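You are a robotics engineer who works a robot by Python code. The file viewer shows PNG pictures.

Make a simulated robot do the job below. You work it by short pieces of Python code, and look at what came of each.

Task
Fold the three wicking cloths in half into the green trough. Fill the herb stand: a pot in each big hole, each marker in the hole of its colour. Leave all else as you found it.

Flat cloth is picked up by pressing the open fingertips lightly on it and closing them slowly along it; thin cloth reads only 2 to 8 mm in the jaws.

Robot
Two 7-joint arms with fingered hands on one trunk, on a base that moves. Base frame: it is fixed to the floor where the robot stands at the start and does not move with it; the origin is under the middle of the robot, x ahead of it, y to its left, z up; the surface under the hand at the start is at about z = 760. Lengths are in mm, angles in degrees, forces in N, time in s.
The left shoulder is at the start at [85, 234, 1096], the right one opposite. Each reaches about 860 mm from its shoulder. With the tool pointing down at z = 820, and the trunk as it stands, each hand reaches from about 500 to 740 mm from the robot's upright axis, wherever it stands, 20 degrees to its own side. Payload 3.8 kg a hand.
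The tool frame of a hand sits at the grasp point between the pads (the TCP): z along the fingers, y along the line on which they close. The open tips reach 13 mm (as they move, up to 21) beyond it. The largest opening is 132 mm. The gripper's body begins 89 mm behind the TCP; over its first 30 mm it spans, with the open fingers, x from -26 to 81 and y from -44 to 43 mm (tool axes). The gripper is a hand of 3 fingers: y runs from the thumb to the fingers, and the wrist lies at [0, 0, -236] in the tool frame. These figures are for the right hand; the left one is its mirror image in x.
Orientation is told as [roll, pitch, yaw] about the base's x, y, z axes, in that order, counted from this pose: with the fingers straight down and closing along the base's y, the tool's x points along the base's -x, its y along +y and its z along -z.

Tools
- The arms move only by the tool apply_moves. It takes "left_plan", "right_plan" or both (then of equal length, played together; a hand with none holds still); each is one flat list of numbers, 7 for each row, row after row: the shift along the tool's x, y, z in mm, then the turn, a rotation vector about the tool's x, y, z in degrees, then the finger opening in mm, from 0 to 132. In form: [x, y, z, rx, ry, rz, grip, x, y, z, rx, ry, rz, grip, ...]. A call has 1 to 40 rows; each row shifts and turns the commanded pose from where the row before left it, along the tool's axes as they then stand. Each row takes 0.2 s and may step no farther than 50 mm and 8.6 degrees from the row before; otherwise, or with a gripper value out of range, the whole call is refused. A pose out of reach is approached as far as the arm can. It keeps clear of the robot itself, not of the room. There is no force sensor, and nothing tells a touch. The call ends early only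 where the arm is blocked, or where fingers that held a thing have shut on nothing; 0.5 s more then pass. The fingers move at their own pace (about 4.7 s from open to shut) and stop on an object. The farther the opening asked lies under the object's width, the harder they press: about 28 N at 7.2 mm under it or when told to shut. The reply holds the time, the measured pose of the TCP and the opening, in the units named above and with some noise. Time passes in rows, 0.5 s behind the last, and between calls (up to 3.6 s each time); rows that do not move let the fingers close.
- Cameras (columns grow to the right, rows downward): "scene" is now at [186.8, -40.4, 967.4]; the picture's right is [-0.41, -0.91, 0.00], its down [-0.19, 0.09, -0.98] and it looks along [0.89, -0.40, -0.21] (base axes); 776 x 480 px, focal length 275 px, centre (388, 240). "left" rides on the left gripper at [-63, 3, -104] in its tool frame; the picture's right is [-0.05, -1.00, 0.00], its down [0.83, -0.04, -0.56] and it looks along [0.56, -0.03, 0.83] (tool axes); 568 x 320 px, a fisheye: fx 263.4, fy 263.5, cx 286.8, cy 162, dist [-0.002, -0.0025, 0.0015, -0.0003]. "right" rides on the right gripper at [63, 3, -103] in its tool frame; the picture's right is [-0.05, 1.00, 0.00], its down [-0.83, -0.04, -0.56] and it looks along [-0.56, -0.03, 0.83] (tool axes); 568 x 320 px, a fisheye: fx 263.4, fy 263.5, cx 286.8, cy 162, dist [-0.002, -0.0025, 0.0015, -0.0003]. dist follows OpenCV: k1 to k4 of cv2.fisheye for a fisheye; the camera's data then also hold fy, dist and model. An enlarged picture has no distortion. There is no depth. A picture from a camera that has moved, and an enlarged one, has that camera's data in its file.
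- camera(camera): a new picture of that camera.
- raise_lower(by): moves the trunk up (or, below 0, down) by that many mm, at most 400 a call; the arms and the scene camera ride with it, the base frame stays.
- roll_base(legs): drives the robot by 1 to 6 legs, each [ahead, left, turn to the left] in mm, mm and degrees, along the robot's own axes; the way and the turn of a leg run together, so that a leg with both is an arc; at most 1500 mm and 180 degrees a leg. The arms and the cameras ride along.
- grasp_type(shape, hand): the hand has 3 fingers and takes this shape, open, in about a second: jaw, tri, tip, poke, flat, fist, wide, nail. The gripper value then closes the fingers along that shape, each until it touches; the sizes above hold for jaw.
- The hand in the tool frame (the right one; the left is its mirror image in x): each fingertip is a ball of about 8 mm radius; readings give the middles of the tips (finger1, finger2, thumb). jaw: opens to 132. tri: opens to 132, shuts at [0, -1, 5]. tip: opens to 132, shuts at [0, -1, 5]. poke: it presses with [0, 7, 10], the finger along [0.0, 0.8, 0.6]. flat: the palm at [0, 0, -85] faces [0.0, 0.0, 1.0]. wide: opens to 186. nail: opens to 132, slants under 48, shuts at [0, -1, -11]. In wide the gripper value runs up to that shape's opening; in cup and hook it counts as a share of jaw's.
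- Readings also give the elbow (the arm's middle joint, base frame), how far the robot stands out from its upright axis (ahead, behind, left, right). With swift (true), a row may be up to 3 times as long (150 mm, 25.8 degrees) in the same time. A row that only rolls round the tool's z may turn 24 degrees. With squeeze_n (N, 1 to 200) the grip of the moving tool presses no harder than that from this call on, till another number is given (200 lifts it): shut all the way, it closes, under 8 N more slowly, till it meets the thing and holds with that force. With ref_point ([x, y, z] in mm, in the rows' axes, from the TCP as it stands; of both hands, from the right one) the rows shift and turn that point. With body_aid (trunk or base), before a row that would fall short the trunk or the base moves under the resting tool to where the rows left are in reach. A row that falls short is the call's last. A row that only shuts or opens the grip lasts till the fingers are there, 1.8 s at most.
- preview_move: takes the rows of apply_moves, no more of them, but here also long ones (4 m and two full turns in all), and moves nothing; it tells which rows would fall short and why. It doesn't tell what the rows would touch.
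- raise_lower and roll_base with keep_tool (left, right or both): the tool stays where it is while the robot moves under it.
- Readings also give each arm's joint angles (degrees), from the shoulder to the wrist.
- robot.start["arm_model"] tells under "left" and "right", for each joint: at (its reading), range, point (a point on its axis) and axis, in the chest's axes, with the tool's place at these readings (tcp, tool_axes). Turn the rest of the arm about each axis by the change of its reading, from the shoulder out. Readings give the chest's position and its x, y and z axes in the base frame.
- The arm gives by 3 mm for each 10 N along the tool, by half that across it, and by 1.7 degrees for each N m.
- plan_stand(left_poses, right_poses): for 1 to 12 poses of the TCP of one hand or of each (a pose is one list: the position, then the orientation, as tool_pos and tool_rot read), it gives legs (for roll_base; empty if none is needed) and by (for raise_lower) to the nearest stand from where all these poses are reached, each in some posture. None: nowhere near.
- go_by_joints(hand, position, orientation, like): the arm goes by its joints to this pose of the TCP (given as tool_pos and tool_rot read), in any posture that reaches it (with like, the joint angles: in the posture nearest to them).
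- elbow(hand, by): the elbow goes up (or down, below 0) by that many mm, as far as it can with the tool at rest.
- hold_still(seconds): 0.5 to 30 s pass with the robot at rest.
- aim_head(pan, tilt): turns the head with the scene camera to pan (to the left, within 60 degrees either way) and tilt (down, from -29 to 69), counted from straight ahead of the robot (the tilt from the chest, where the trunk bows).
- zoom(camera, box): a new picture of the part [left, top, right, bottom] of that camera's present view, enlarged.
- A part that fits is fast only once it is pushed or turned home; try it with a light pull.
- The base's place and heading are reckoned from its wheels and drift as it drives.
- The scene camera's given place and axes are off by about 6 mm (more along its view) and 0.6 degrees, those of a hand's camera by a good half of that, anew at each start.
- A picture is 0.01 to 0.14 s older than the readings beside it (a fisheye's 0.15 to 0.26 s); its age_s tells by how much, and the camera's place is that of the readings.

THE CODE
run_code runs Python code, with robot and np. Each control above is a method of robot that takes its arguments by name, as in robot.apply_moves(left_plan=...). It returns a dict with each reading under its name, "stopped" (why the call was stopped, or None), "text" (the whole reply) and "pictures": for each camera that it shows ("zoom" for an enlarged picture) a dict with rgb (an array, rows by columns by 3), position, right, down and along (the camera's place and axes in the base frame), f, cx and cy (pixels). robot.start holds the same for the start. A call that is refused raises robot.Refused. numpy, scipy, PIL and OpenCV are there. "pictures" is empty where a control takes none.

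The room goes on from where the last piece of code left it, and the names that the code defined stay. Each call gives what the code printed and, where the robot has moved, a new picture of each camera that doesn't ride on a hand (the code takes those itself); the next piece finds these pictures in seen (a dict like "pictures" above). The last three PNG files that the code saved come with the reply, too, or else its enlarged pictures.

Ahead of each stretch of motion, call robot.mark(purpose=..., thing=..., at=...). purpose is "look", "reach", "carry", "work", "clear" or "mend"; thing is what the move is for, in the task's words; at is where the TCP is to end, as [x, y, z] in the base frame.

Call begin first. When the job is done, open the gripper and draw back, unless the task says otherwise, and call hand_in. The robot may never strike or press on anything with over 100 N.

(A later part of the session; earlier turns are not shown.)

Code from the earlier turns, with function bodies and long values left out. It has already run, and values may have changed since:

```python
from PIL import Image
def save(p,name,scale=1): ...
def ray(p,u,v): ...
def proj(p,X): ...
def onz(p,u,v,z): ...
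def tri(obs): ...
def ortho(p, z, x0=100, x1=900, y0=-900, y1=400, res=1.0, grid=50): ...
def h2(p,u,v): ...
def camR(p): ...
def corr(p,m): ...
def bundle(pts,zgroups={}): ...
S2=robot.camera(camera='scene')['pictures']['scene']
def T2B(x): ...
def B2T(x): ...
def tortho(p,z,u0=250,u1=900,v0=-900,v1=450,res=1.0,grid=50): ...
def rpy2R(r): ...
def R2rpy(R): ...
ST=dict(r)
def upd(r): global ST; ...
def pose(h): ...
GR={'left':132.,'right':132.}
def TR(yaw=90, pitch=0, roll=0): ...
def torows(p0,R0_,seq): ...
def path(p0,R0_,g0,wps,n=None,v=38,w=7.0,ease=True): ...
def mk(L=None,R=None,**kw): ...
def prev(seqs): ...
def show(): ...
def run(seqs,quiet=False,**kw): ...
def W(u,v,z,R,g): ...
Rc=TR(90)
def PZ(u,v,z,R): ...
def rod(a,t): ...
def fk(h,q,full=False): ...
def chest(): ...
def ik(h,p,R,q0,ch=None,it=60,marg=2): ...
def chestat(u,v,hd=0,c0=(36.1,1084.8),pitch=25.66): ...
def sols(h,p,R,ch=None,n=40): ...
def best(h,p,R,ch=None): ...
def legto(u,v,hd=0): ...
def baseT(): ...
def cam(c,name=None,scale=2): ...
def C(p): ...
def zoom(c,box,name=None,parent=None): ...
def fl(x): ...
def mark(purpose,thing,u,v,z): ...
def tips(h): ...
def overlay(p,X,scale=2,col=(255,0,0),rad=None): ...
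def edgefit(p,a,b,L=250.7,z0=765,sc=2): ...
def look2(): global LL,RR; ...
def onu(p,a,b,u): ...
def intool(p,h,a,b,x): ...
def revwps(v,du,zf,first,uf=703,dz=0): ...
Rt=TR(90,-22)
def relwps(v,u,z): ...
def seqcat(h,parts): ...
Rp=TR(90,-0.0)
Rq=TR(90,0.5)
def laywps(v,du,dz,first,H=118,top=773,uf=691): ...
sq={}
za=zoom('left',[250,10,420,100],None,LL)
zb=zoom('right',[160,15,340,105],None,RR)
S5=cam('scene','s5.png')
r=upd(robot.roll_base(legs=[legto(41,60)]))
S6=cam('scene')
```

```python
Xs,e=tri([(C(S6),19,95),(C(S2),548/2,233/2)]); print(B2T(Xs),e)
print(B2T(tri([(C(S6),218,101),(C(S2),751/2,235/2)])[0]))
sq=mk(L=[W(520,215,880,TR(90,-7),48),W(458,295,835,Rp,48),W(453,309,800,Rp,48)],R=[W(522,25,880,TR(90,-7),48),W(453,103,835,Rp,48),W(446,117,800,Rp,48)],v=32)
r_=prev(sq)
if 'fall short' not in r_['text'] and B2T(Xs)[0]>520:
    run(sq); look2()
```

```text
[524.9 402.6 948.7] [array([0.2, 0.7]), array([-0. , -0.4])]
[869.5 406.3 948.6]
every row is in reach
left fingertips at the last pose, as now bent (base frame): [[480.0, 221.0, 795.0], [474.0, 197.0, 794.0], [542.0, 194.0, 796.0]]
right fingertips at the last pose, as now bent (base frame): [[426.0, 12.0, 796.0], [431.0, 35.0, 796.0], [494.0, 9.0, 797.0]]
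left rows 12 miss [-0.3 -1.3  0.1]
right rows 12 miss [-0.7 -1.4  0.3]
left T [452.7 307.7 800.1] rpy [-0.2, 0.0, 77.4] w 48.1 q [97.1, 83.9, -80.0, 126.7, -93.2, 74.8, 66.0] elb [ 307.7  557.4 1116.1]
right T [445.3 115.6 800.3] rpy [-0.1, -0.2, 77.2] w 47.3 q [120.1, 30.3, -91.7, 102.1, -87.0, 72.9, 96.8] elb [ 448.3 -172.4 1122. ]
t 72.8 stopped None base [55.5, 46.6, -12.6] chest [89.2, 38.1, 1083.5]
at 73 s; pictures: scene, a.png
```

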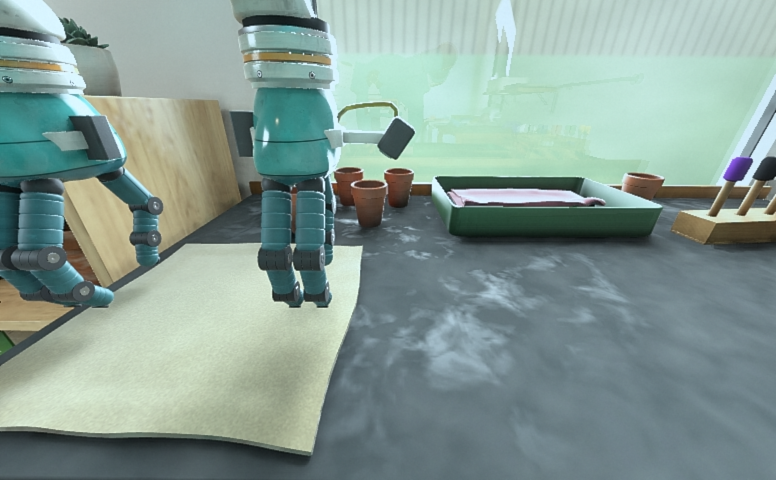

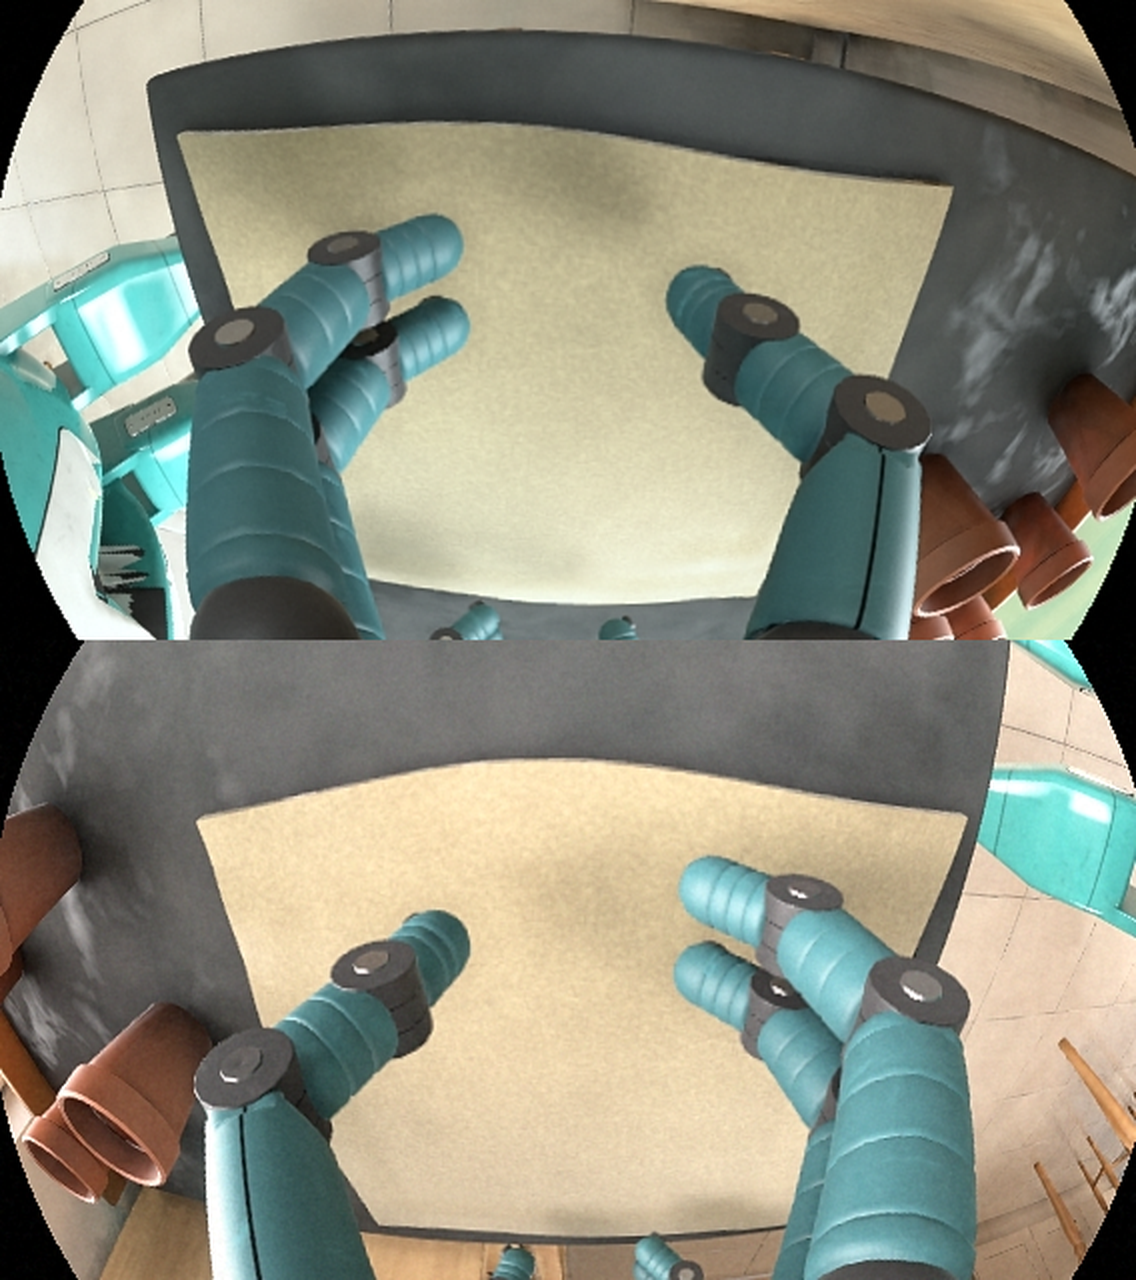

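```python
eL=edgefit(LL,(178,135),(952,188)); eR=edgefit(RR,(966,180),(196,181)); print(eL,eR)
uL=eL[2][0]+4; uR=eR[2][0]+5; zL=eL[2][2]+12.5-3; zR=eR[2][2]+7.4-3
print(uL,uR,zL,zR)
assert abs(uL-452)<12 and abs(uR-445)<12 and 771<zL<778 and 768<zR<775
sq=mk(L=[W(uL,309,zL+8,Rq,48),W(uL,309,zL,Rq,48)],R=[W(uR,117,zR+8,Rq,48),W(uR,117,zR,Rq,48)],n=6)
run(sq)
ms=[pose(h)[0][2]-sq[h][-1][0][2] for h in ('left','right')]
if min(ms)>1.5:
    mark("work","yellow wicking cloth",uL,309,776)
    r=upd(robot.apply_moves(left_plan=[0,0,0,0,0,0,0]*2,right_plan=[0,0,0,0,0,0,0]*2)); GR['left']=GR['right']=0
    show(); print(ST['left_fingertips'],ST['right_fingertips'])
look2()
```

```text
(array([324.6, 343.8, 765. ]), array([575.2, 337.9, 765. ]), array([449.9, 340.8, 765. ])) (array([315.2,  94.8, 765.7]), array([565.5,  82.2, 765.7]), array([440.4,  88.5, 765.7]))
453.8928766704664 445.3549307901769 774.4693153174868 770.0896378180669
left rows 6 miss [-0.  -0.8  2.8]
right rows 6 miss [0.2 0.  3.3]
left T [453.9 308.2 777.3] rpy [0.6, 0.1, 77.4] w 48.4 q [94.5, 82.0, -81.0, 124.6, -95.3, 73.0, 65.4] elb [ 313.5  554.9 1103.9]
right T [445.5 117.  773.4] rpy [0.5, 0.2, 77.7] w 47.8 q [117.5, 28.4, -93.2, 99.8, -88.9, 71.5, 95.7] elb [ 449.  -165.9 1103.9]
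t 74.3 stopped None base [48.6, 47.5, -12.5] chest [88.1, 37.8, 1083.7]
left T [453.2 308.6 776.5] rpy [0.7, 0.1, 77.4] w 13.9 q [94.4, 82.1, -81.0, 124.7, -95.4, 73.0, 65.4] elb [ 313.2  555.6 1103. ]
right T [444.1 117.5 772.1] rpy [0.7, 0.1, 77.8] w 14.2 q [117.4, 28.4, -93.2, 99.8, -88.8, 71.4, 95.6] elb [ 449.1 -166.1 1103. ]
t 77.2 stopped None base [48.6, 47.6, -12.5] chest [88.4, 38.0, 1083.5]
[[-11.5, 8.9, 3.0], [12.1, 7.7, 2.8], [0.4, -9.5, -0.1]] [[12.2, 19.8, 2.0], [-12.1, 20.1, 3.5], [-0.3, 4.1, -1.8]]
at 77 s; pictures: scene, a.png
```

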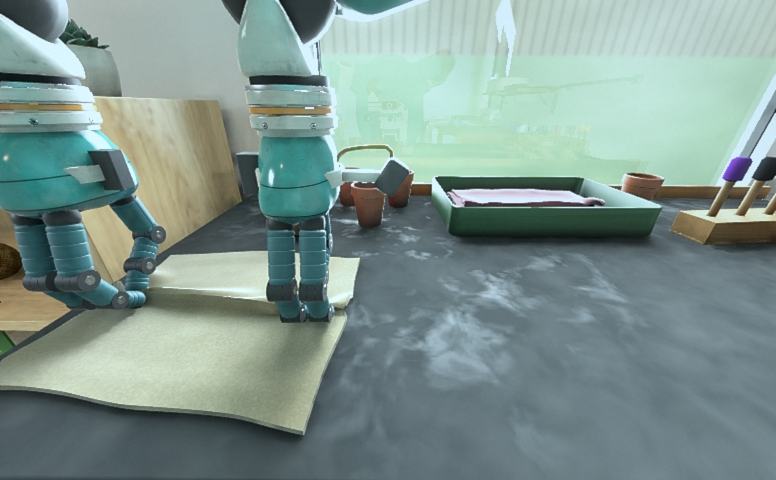

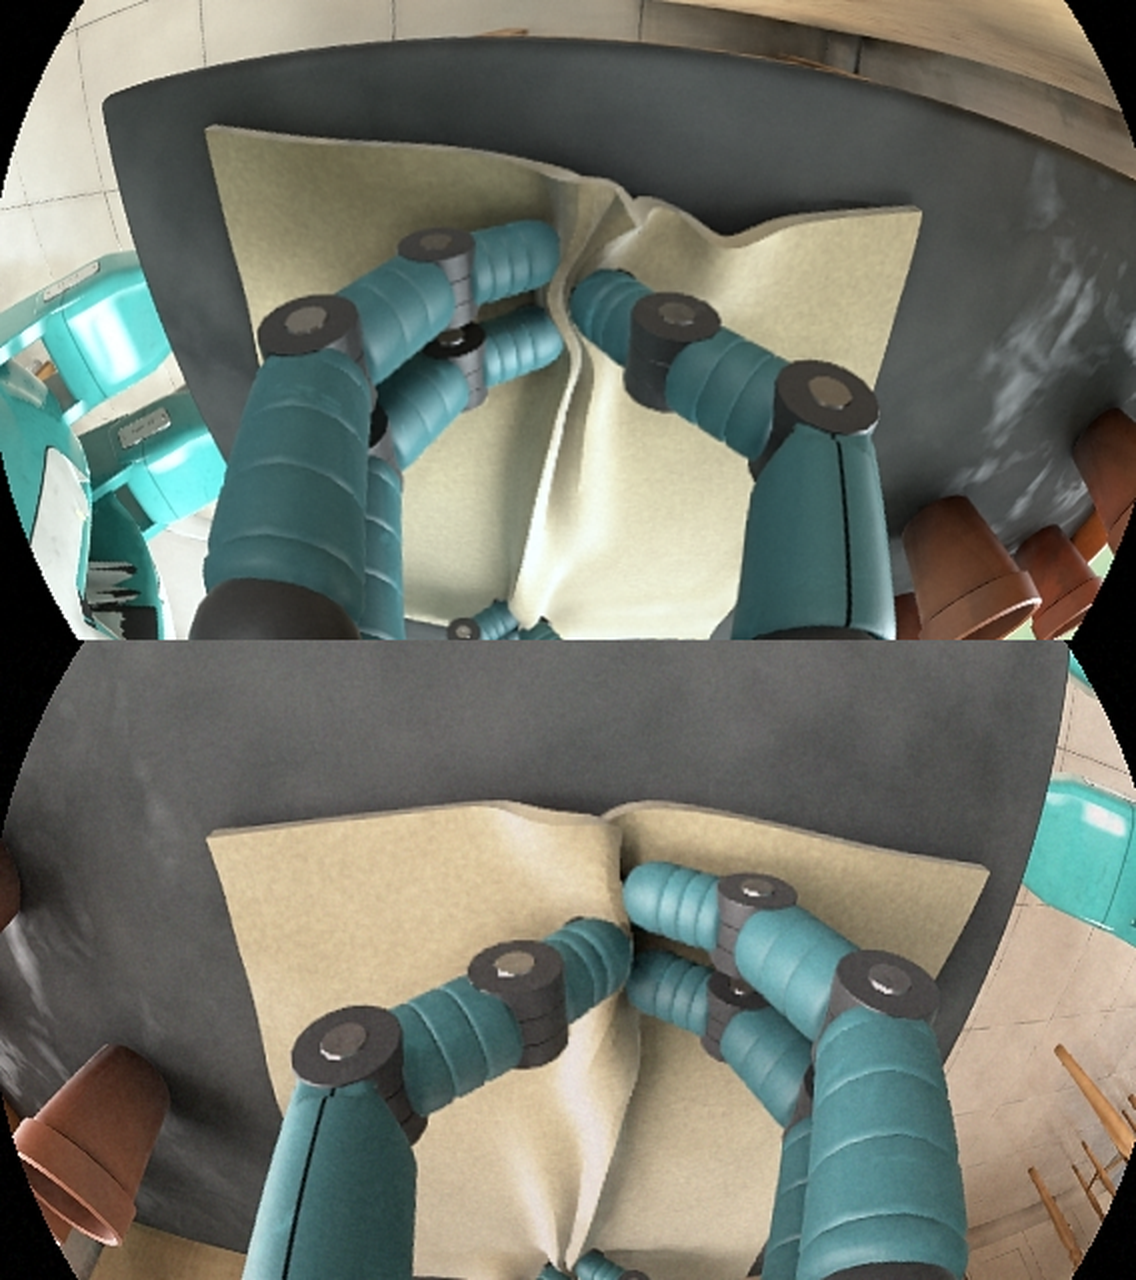

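```python
mark("work","yellow wicking cloth",480,250,920)
sq=mk(L=[W(450,308,820,Rc,0),W(458,292,885,Rc,0),W(480,250,920,Rc,0)],R=[W(448,117,817,Rc,0),W(464,101,882,Rc,0),W(490,59,917,Rc,0)],v=16)
run(sq); print(ST['left_fingertips'],ST['right_fingertips'])
look2(); S=cam('scene','b.png')
```

```text
left rows 13 miss [ 0.9  0.2 -2.2]
right rows 13 miss [ 1.  -0.1 -1.7]
left T [480.9 250.2 917.8] rpy [0.0, -0.1, 77.3] w 12.2 q [112.4, 76.0, -73.6, 119.5, -78.2, 88.7, 69.0] elb [ 347.5  517.3 1156. ]
right T [491.   58.9 915.3] rpy [0.0, 0.1, 77.2] w 8.1 q [126.9, 43.3, -84.6, 101.4, -75.4, 82.8, 84.4] elb [ 432.1 -232.3 1181.9]
t 80.8 stopped None base [48.6, 47.6, -12.5] chest [89.0, 38.3, 1084.5]
[[-11.6, 7.9, 2.7], [11.8, 7.7, 4.1], [-0.1, -10.2, 0.3]] [[12.4, 17.7, 4.2], [-12.3, 18.4, 5.1], [0.2, 3.6, -1.6]]
at 82 s; pictures: scene, a.png, b.png
```

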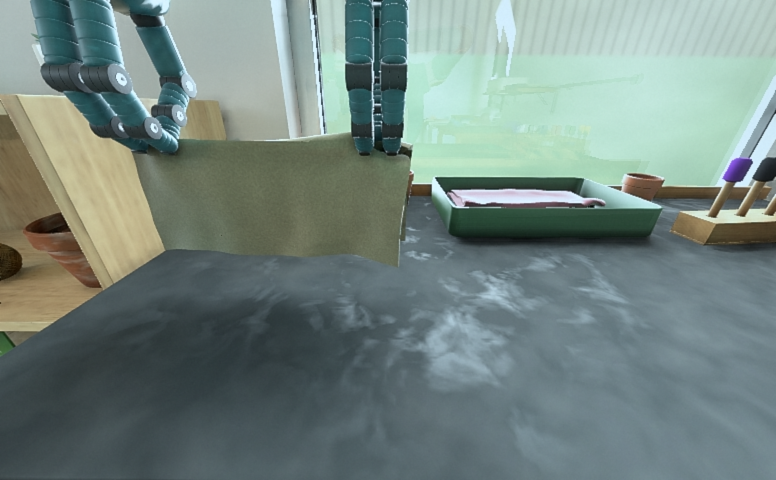

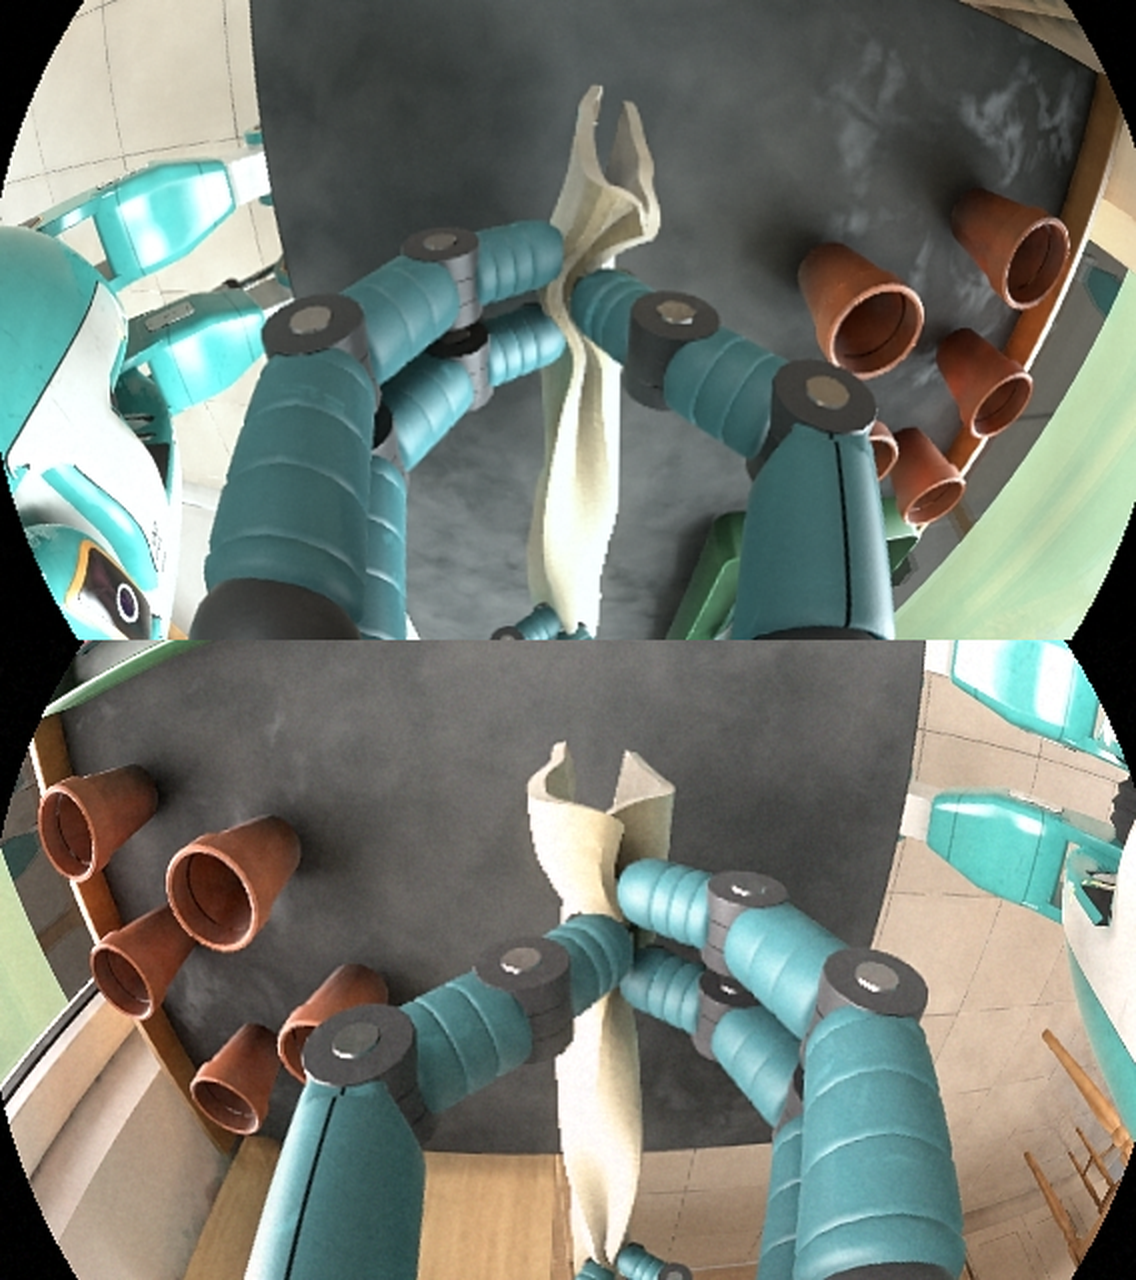

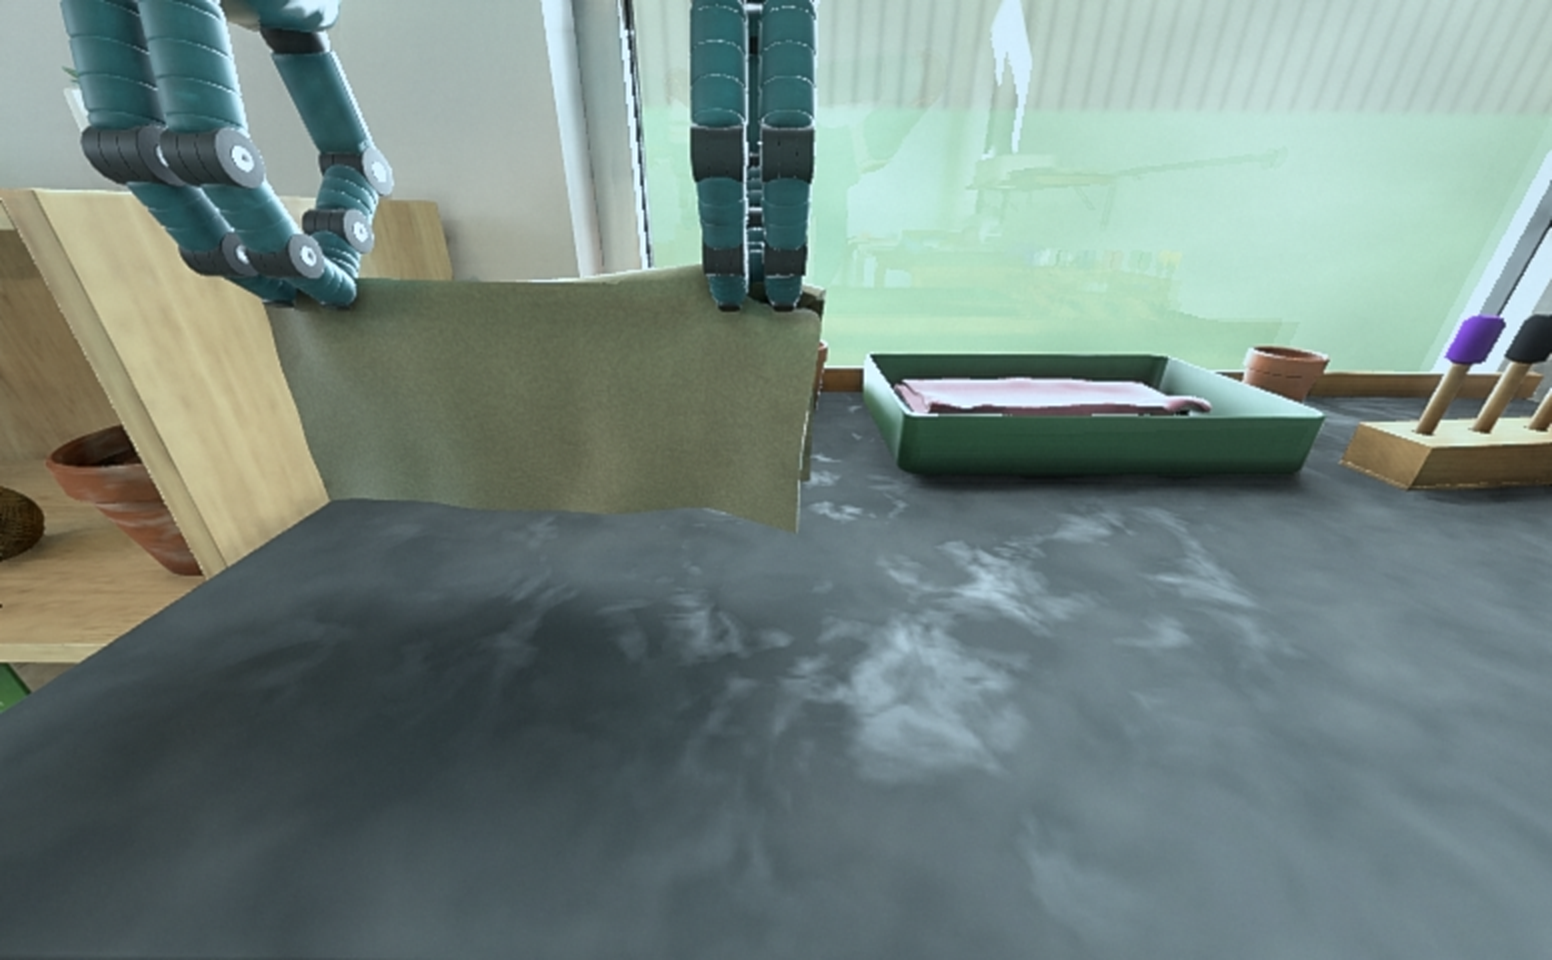

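```python
print(onu(C(S),330/2,500/2,484),onu(C(S),797/2,532/2,468),onu(C(S),808/2,480/2,497))
mark("carry","yellow wicking cloth",682,-102,812)
r=upd(robot.roll_base(legs=[legto(41,-198)])); show(); print(baseT())
if not r['stopped']:
    sq=mk(L=laywps(-101,0,0,[W(550,-60,935,TR(90,-5),0)],H=111,top=783,uf=683),R=laywps(-293,10,0,[W(560,-252,933,TR(90,-5),0)],H=111,top=783,uf=683),v=19)
    print(len(sq['left'])); r_=prev(sq)
    S=cam('scene'); Image.fromarray(tortho(C(S),811,u0=580,u1=860,v0=-380,v1=-20,res=0.5)).save('c.png'); look2()
```

```text
[484.  283.5 806.6] [468.   41.6 798.8] [497.   35.1 813.7]
left T [483.6  -6.7 917.8] rpy [0.1, -0.2, 77.2] w 12.2 q [112.4, 76.0, -73.6, 119.5, -78.2, 88.7, 69.0] elb [ 350.3  261.8 1156. ]
right T [ 494.2 -198.   915. ] rpy [0.0, 0.0, 77.2] w 8.1 q [126.9, 43.3, -84.6, 101.3, -75.4, 82.9, 84.3] elb [ 435.1 -487.9 1182. ]
t 85.0 stopped None base [-0.2, -203.8, -12.7] chest [35.7, -213.5, 1084.7]
[  44.3 -198.9   -0.1]
27
every row is in reach
left fingertips at the last pose, as now bent (base frame): [[641.0, -234.0, 806.0], [637.0, -258.0, 805.0], [654.0, -249.0, 815.0]]
right fingertips at the last pose, as now bent (base frame): [[595.0, -445.0, 801.0], [600.0, -421.0, 800.0], [608.0, -435.0, 811.0]]
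at 86 s; pictures: scene, c.png, a.png
```

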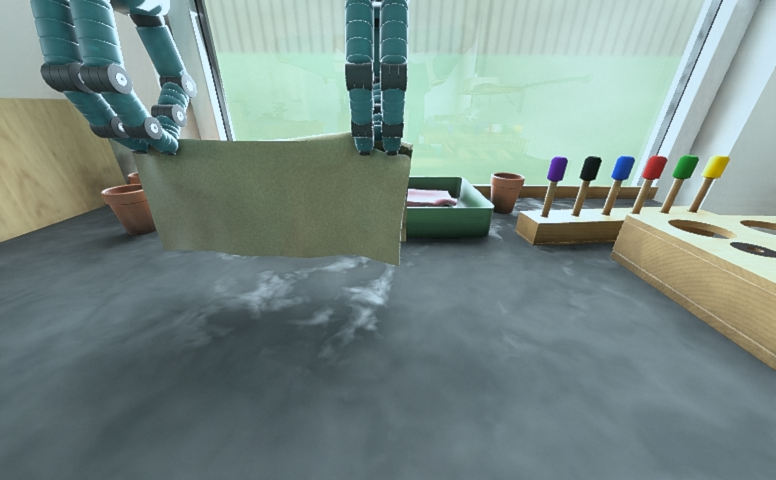

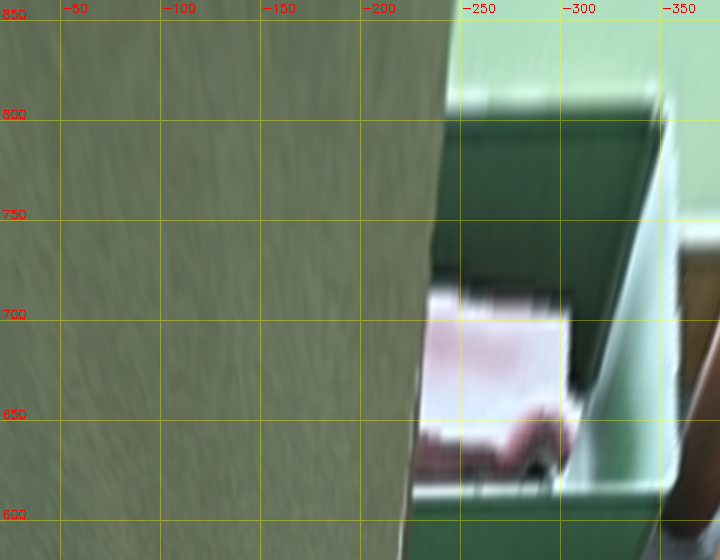

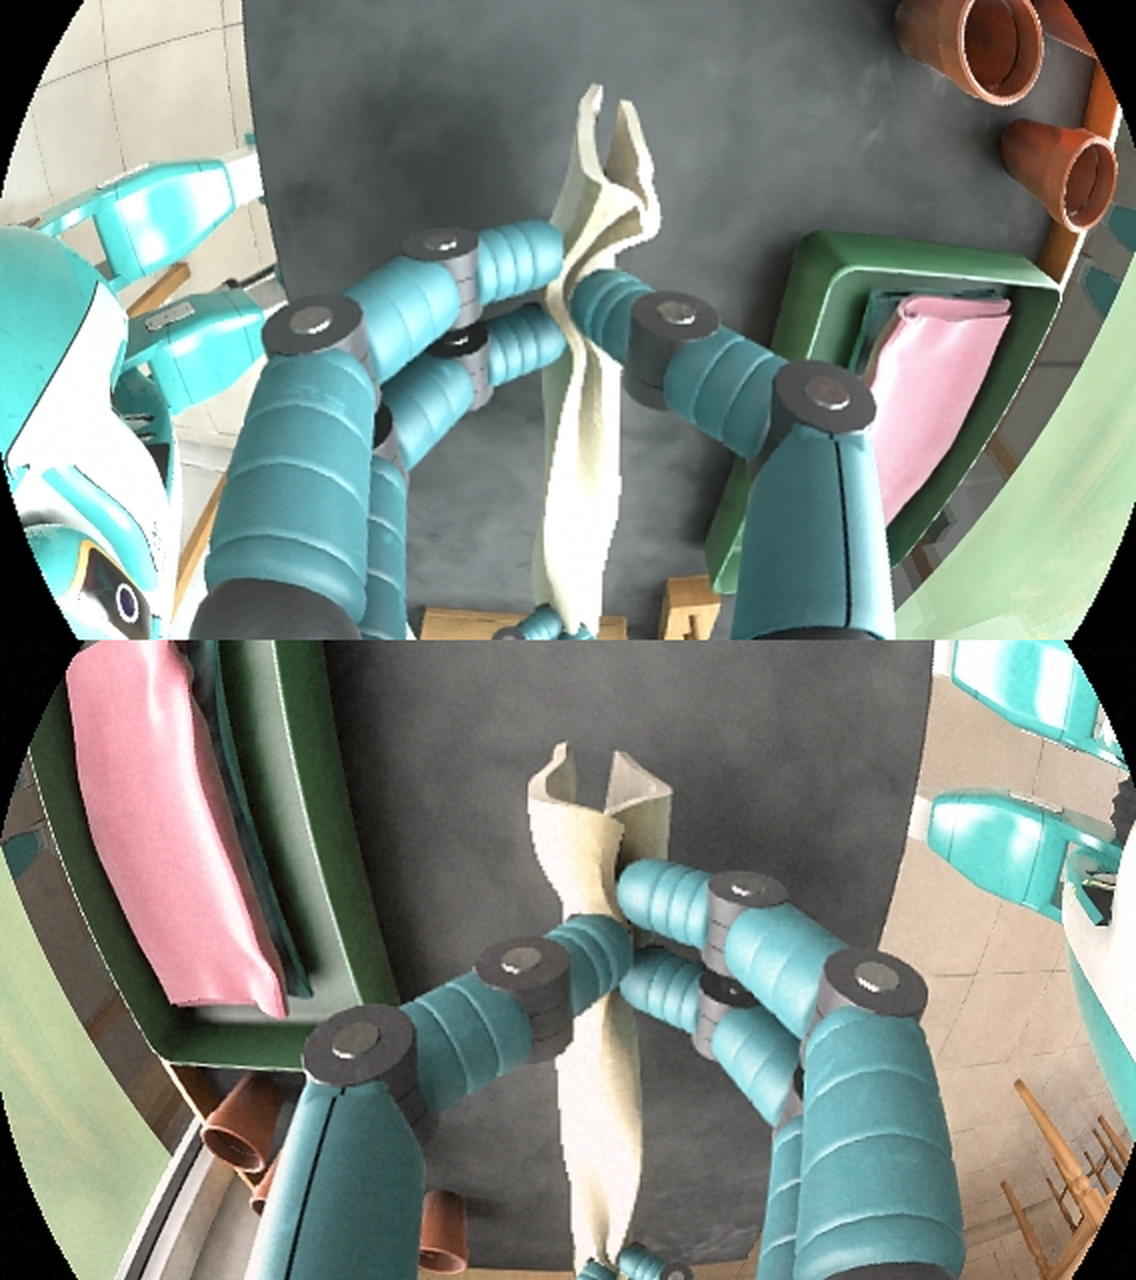

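```python
sq=mk(L=laywps(-101,-9,0,[W(550,-60,935,TR(90,-5),0)],H=111,top=783,uf=689),R=laywps(-293,1,0,[W(560,-252,933,TR(90,-5),0)],H=111,top=783,uf=689),v=19)
run(sq); look2(); z_=zoom('scene',[260,120,520,280],'b.png')
```

```text
left rows 27 miss [0.6 1.  0.1]
right rows 27 miss [0.1 1.6 0.3]
left T [ 680.6 -100.   811.1] rpy [-22.0, 0.0, 77.2] w 9.9 q [107.5, 48.5, -83.1, 87.8, -110.0, 69.7, 68.3] elb [ 432.4  147.  1086.9]
right T [ 690.1 -291.4  811.3] rpy [-22.1, 0.0, 77.3] w 6.7 q [113.9, 47.1, -92.7, 84.9, -104.6, 63.8, 69.3] elb [ 436.5 -527.6 1112.9]
t 93.5 stopped None base [-0.1, -203.3, -12.7] chest [35.8, -211.4, 1084.8]
at 94 s; pictures: scene, a.png, b.png
```

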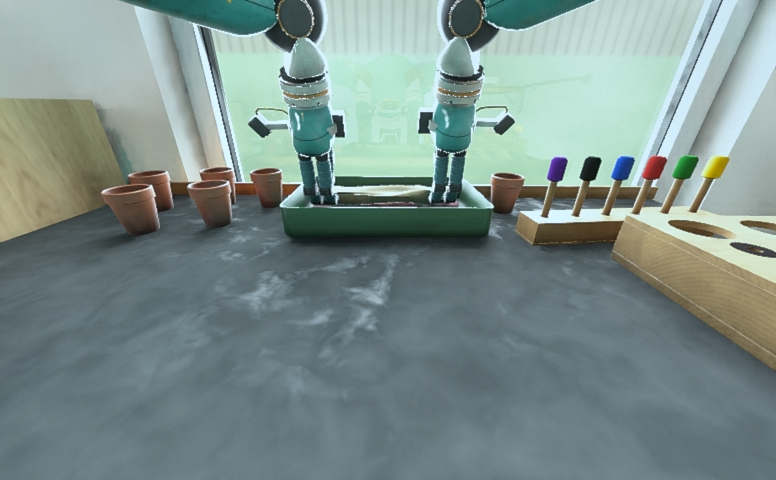

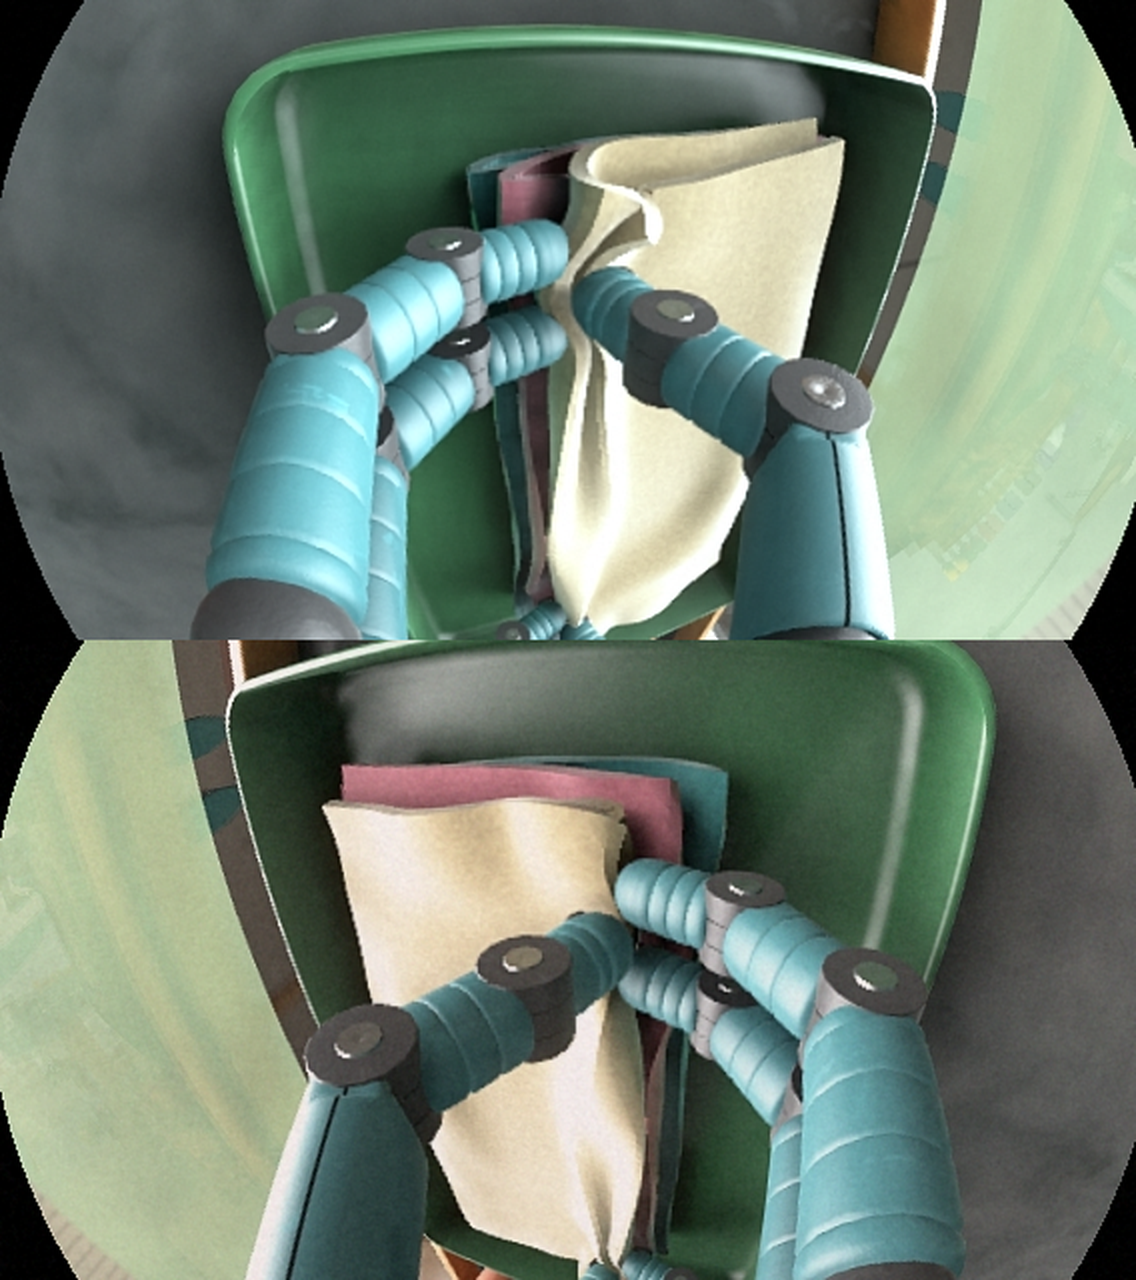

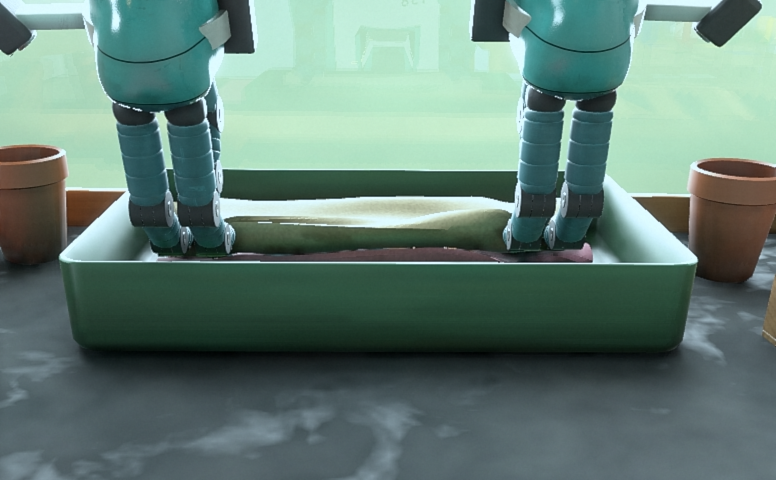

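```python
mark("clear","yellow wicking cloth",635,-100,900)
sq={}
for h,v,u,z in (('left',-99,672,812),('right',-292,681,813)):
    sq[h]=seqcat(h,[([W(u,v,z,Rt,0)],2),([W(u-2,v,z+3,Rt,22)],3),([W(u-5,v,z+11,Rt,34)],3),([W(u-13,v,z+30,Rt,42)],3),([W(u-37,v,z+88,TR(90,-16),60)],4)])
run(sq); look2()
Image.fromarray(np.hstack([tortho(C(LL),792,u0=580,u1=860,v0=-380,v1=-20,res=0.5),tortho(C(RR),792,u0=580,u1=860,v0=-380,v1=-20,res=0.5)])).save('c.png')
za=zoom('left',[250,10,420,100],None,LL); zb=zoom('right',[160,15,340,105],None,RR); zc=zoom('scene',[280,160,490,240])
save(dict(rgb=np.vstack([np.hstack([za['rgb'],zb['rgb']]),np.pad(zc['rgb'],((0,0),(180,180),(0,0)))])),'b.png')
```

```text
left rows 15 miss [ 0.  -1.2  0.1]
right rows 15 miss [-0.1  0.   0.4]
left T [ 635.  -100.2  900.1] rpy [-16.0, 0.2, 77.7] w 59.4 q [114.4, 53.5, -77.4, 94.7, -97.6, 81.7, 67.9] elb [ 423.  161. 1133.]
right T [ 643.9 -292.   901.4] rpy [-16.0, 0.0, 77.4] w 58.9 q [122.1, 52.9, -88.4, 92.1, -91.8, 74.9, 67.0] elb [ 422.9 -545.  1165. ]
t 97.7 stopped None base [-0.1, -203.3, -12.7] chest [35.7, -211.5, 1085.1]
at 98 s; pictures: scene, a.png, c.png, b.png
```

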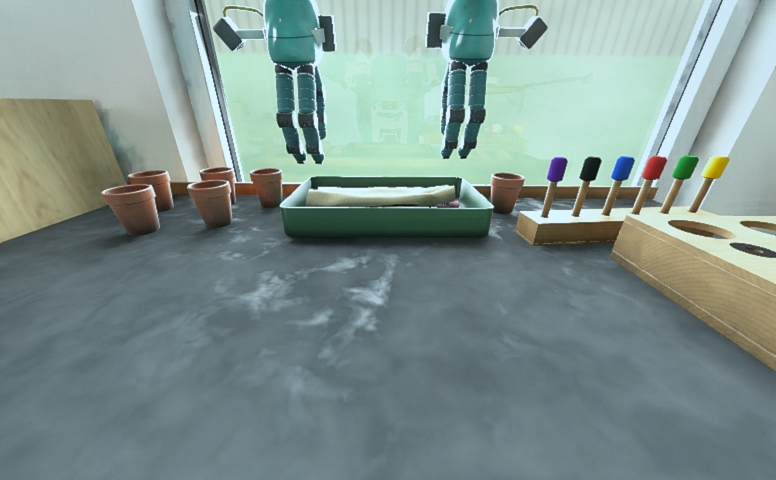

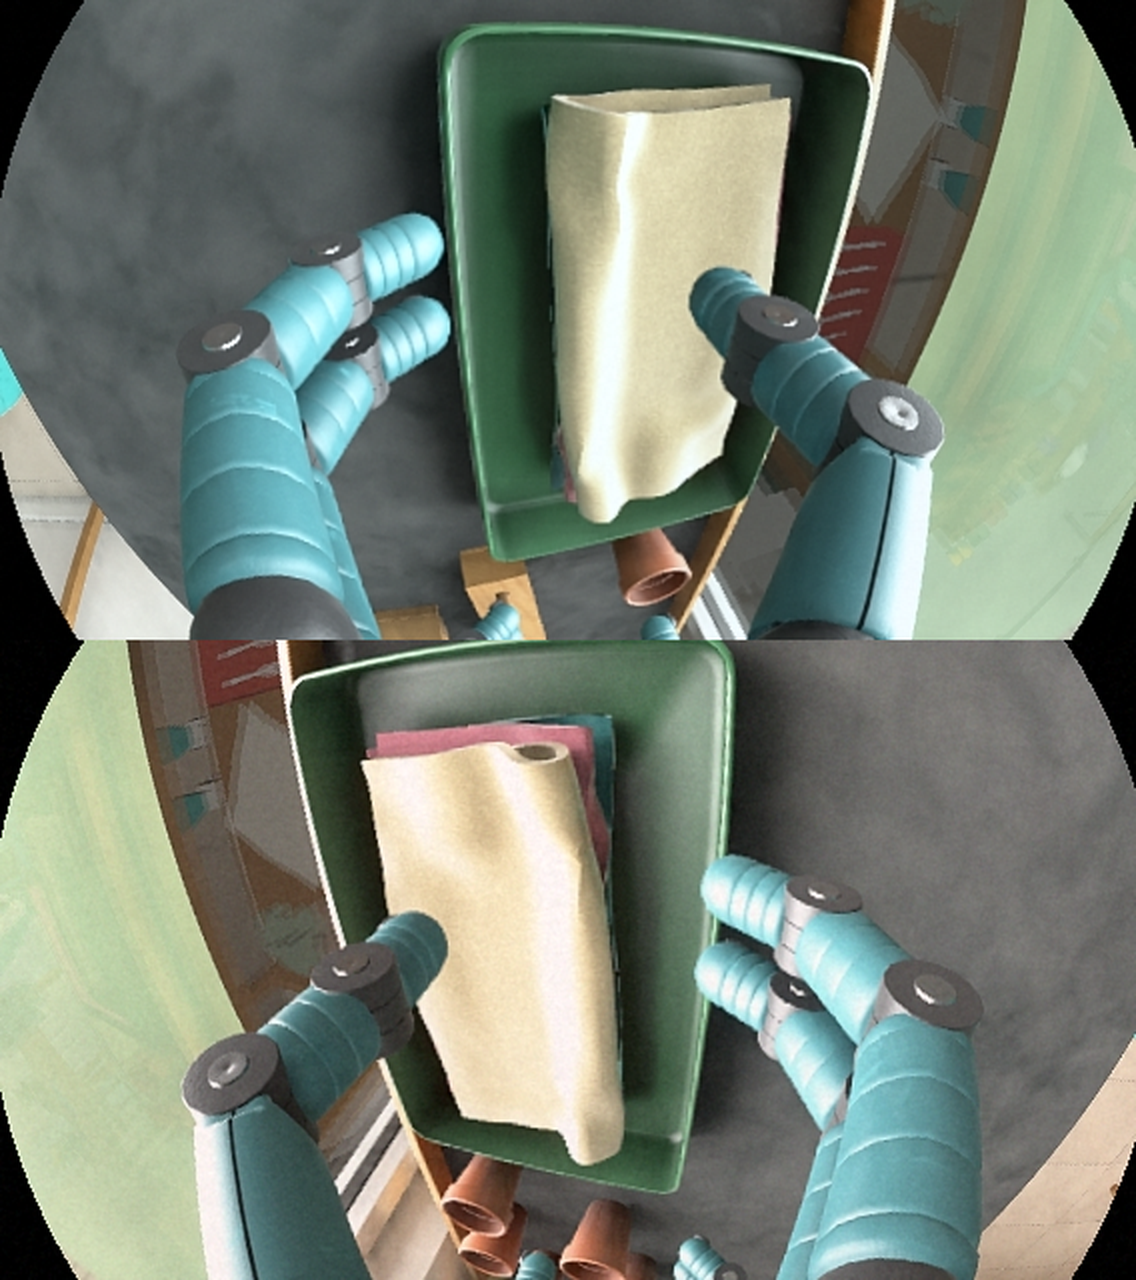

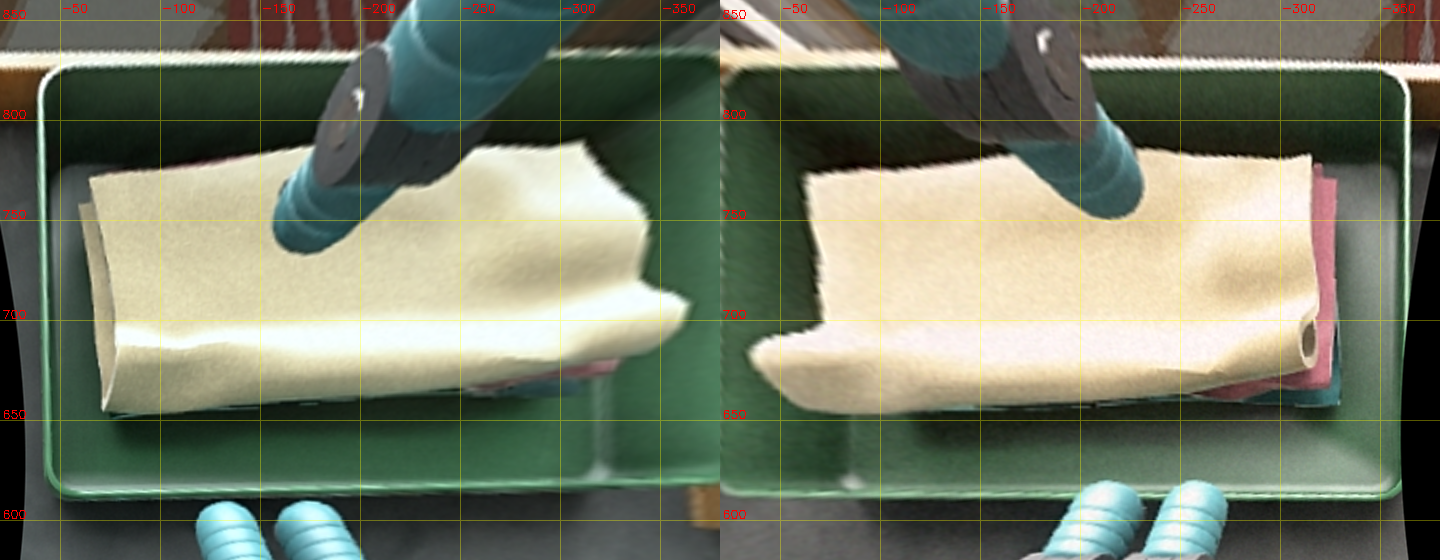

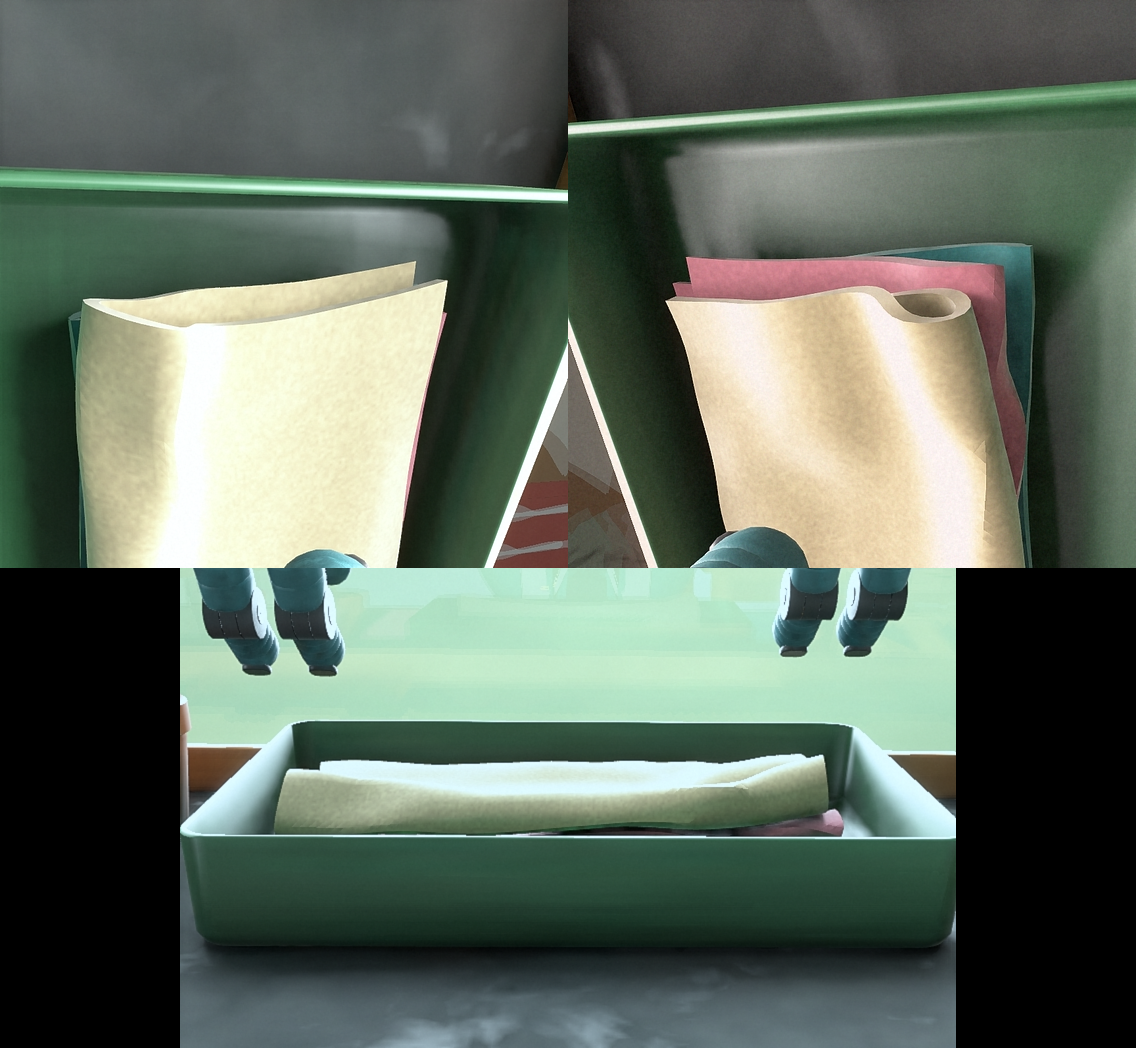

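```python
print('right loop top',B2T(tri([(C(zb),385,318),(C(zc),641,188)])[0]))
print('left loop top',B2T(tri([(C(za),186,328),(C(zc),112,202)])[0]))
print('far right corner',B2T(tri([(C(zb),99,298),(C(RR),361/2,120/2),(C(LL),722/2,455/2)])[0]))
print('far left corner',B2T(tri([(C(za),446,281),(C(RR),463/2,476/2),(C(zc),141,194)])[0]))
print('right loop',B2T(tri([(C(zb),385,318),(C(LL),600/2,522/2)])[0]))
print('left loop',B2T(tri([(C(za),186,328),(C(RR),580/2,524/2)])[0]))
for a,b in ((380,228),(300,228),(200,208),(520,218)): print(onu(C(zc),a,b,688))
```

```text
right loop top [ 671.9 -313.   826.1]
left loop top [676.5 -74.6 818.1]
far right corner [ 788.2 -314.4  787.8]
far left corner [769.7 -65.1 795.1]
right loop [ 680.1 -314.9  819.8]
left loop [675.7 -73.6 817.5]
[ 688.  -194.4  803.9]
[ 688.  -157.6  803.7]
[ 688.  -112.3  812.8]
[ 688.  -258.6  809.2]
at 98 s; pictures: none, as the robot has not moved
```

```python
mark("work","yellow wicking cloth",669,-92,806)
Ru=TR(90,-10)
sq={}
for h,v,du in (('left',-91,0),('right',-298,4)):
    sq[h]=seqcat(h,[([W(680+du,v,872,Ru,14),W(688+du,v,842,Ru,0)],10),([W(680+du,v,822,Ru,0),W(670+du,v,805,Ru,0)],6),([W(670+du,v,805,Ru,0)],1),([W(668+du,v,825,Ru,0)],2),([W(655+du,v,885,Ru,0)],4)])
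run(sq); look2()
Image.fromarray(np.hstack([tortho(C(LL),792,u0=580,u1=860,v0=-380,v1=-20,res=0.5),tortho(C(RR),792,u0=580,u1=860,v0=-380,v1=-20,res=0.5)])).save('c.png')
za=zoom('left',[230,10,420,110],None,LL); zb=zoom('right',[160,15,350,115],None,RR); zc=zoom('scene',[280,160,490,240])
save(dict(rgb=np.vstack([np.hstack([za['rgb'],zb['rgb']]),np.pad(zc['rgb'],((0,0),(180,180),(0,0)))])),'b.png')
```

```text
left rows 23 miss [0.4 0.6 0. ]
right rows 23 miss [ 0.7 -0.2 -0.8]
left T [655.4 -90.4 885. ] rpy [-10.0, -0.2, 77.3] w 0.0 q [113.8, 50.2, -78.0, 83.0, -92.4, 83.0, 58.4] elb [ 430.6  144.5 1123.9]
right T [ 659.7 -298.2  884.2] rpy [-9.8, 0.0, 77.4] w 0.0 q [120.0, 49.3, -88.0, 81.1, -86.1, 77.2, 57.9] elb [ 431.6 -528.7 1150.1]
t 102.7 stopped None base [-0.1, -203.3, -12.7] chest [35.9, -211.5, 1084.3]
at 103 s; pictures: scene, a.png, c.png, b.png
```

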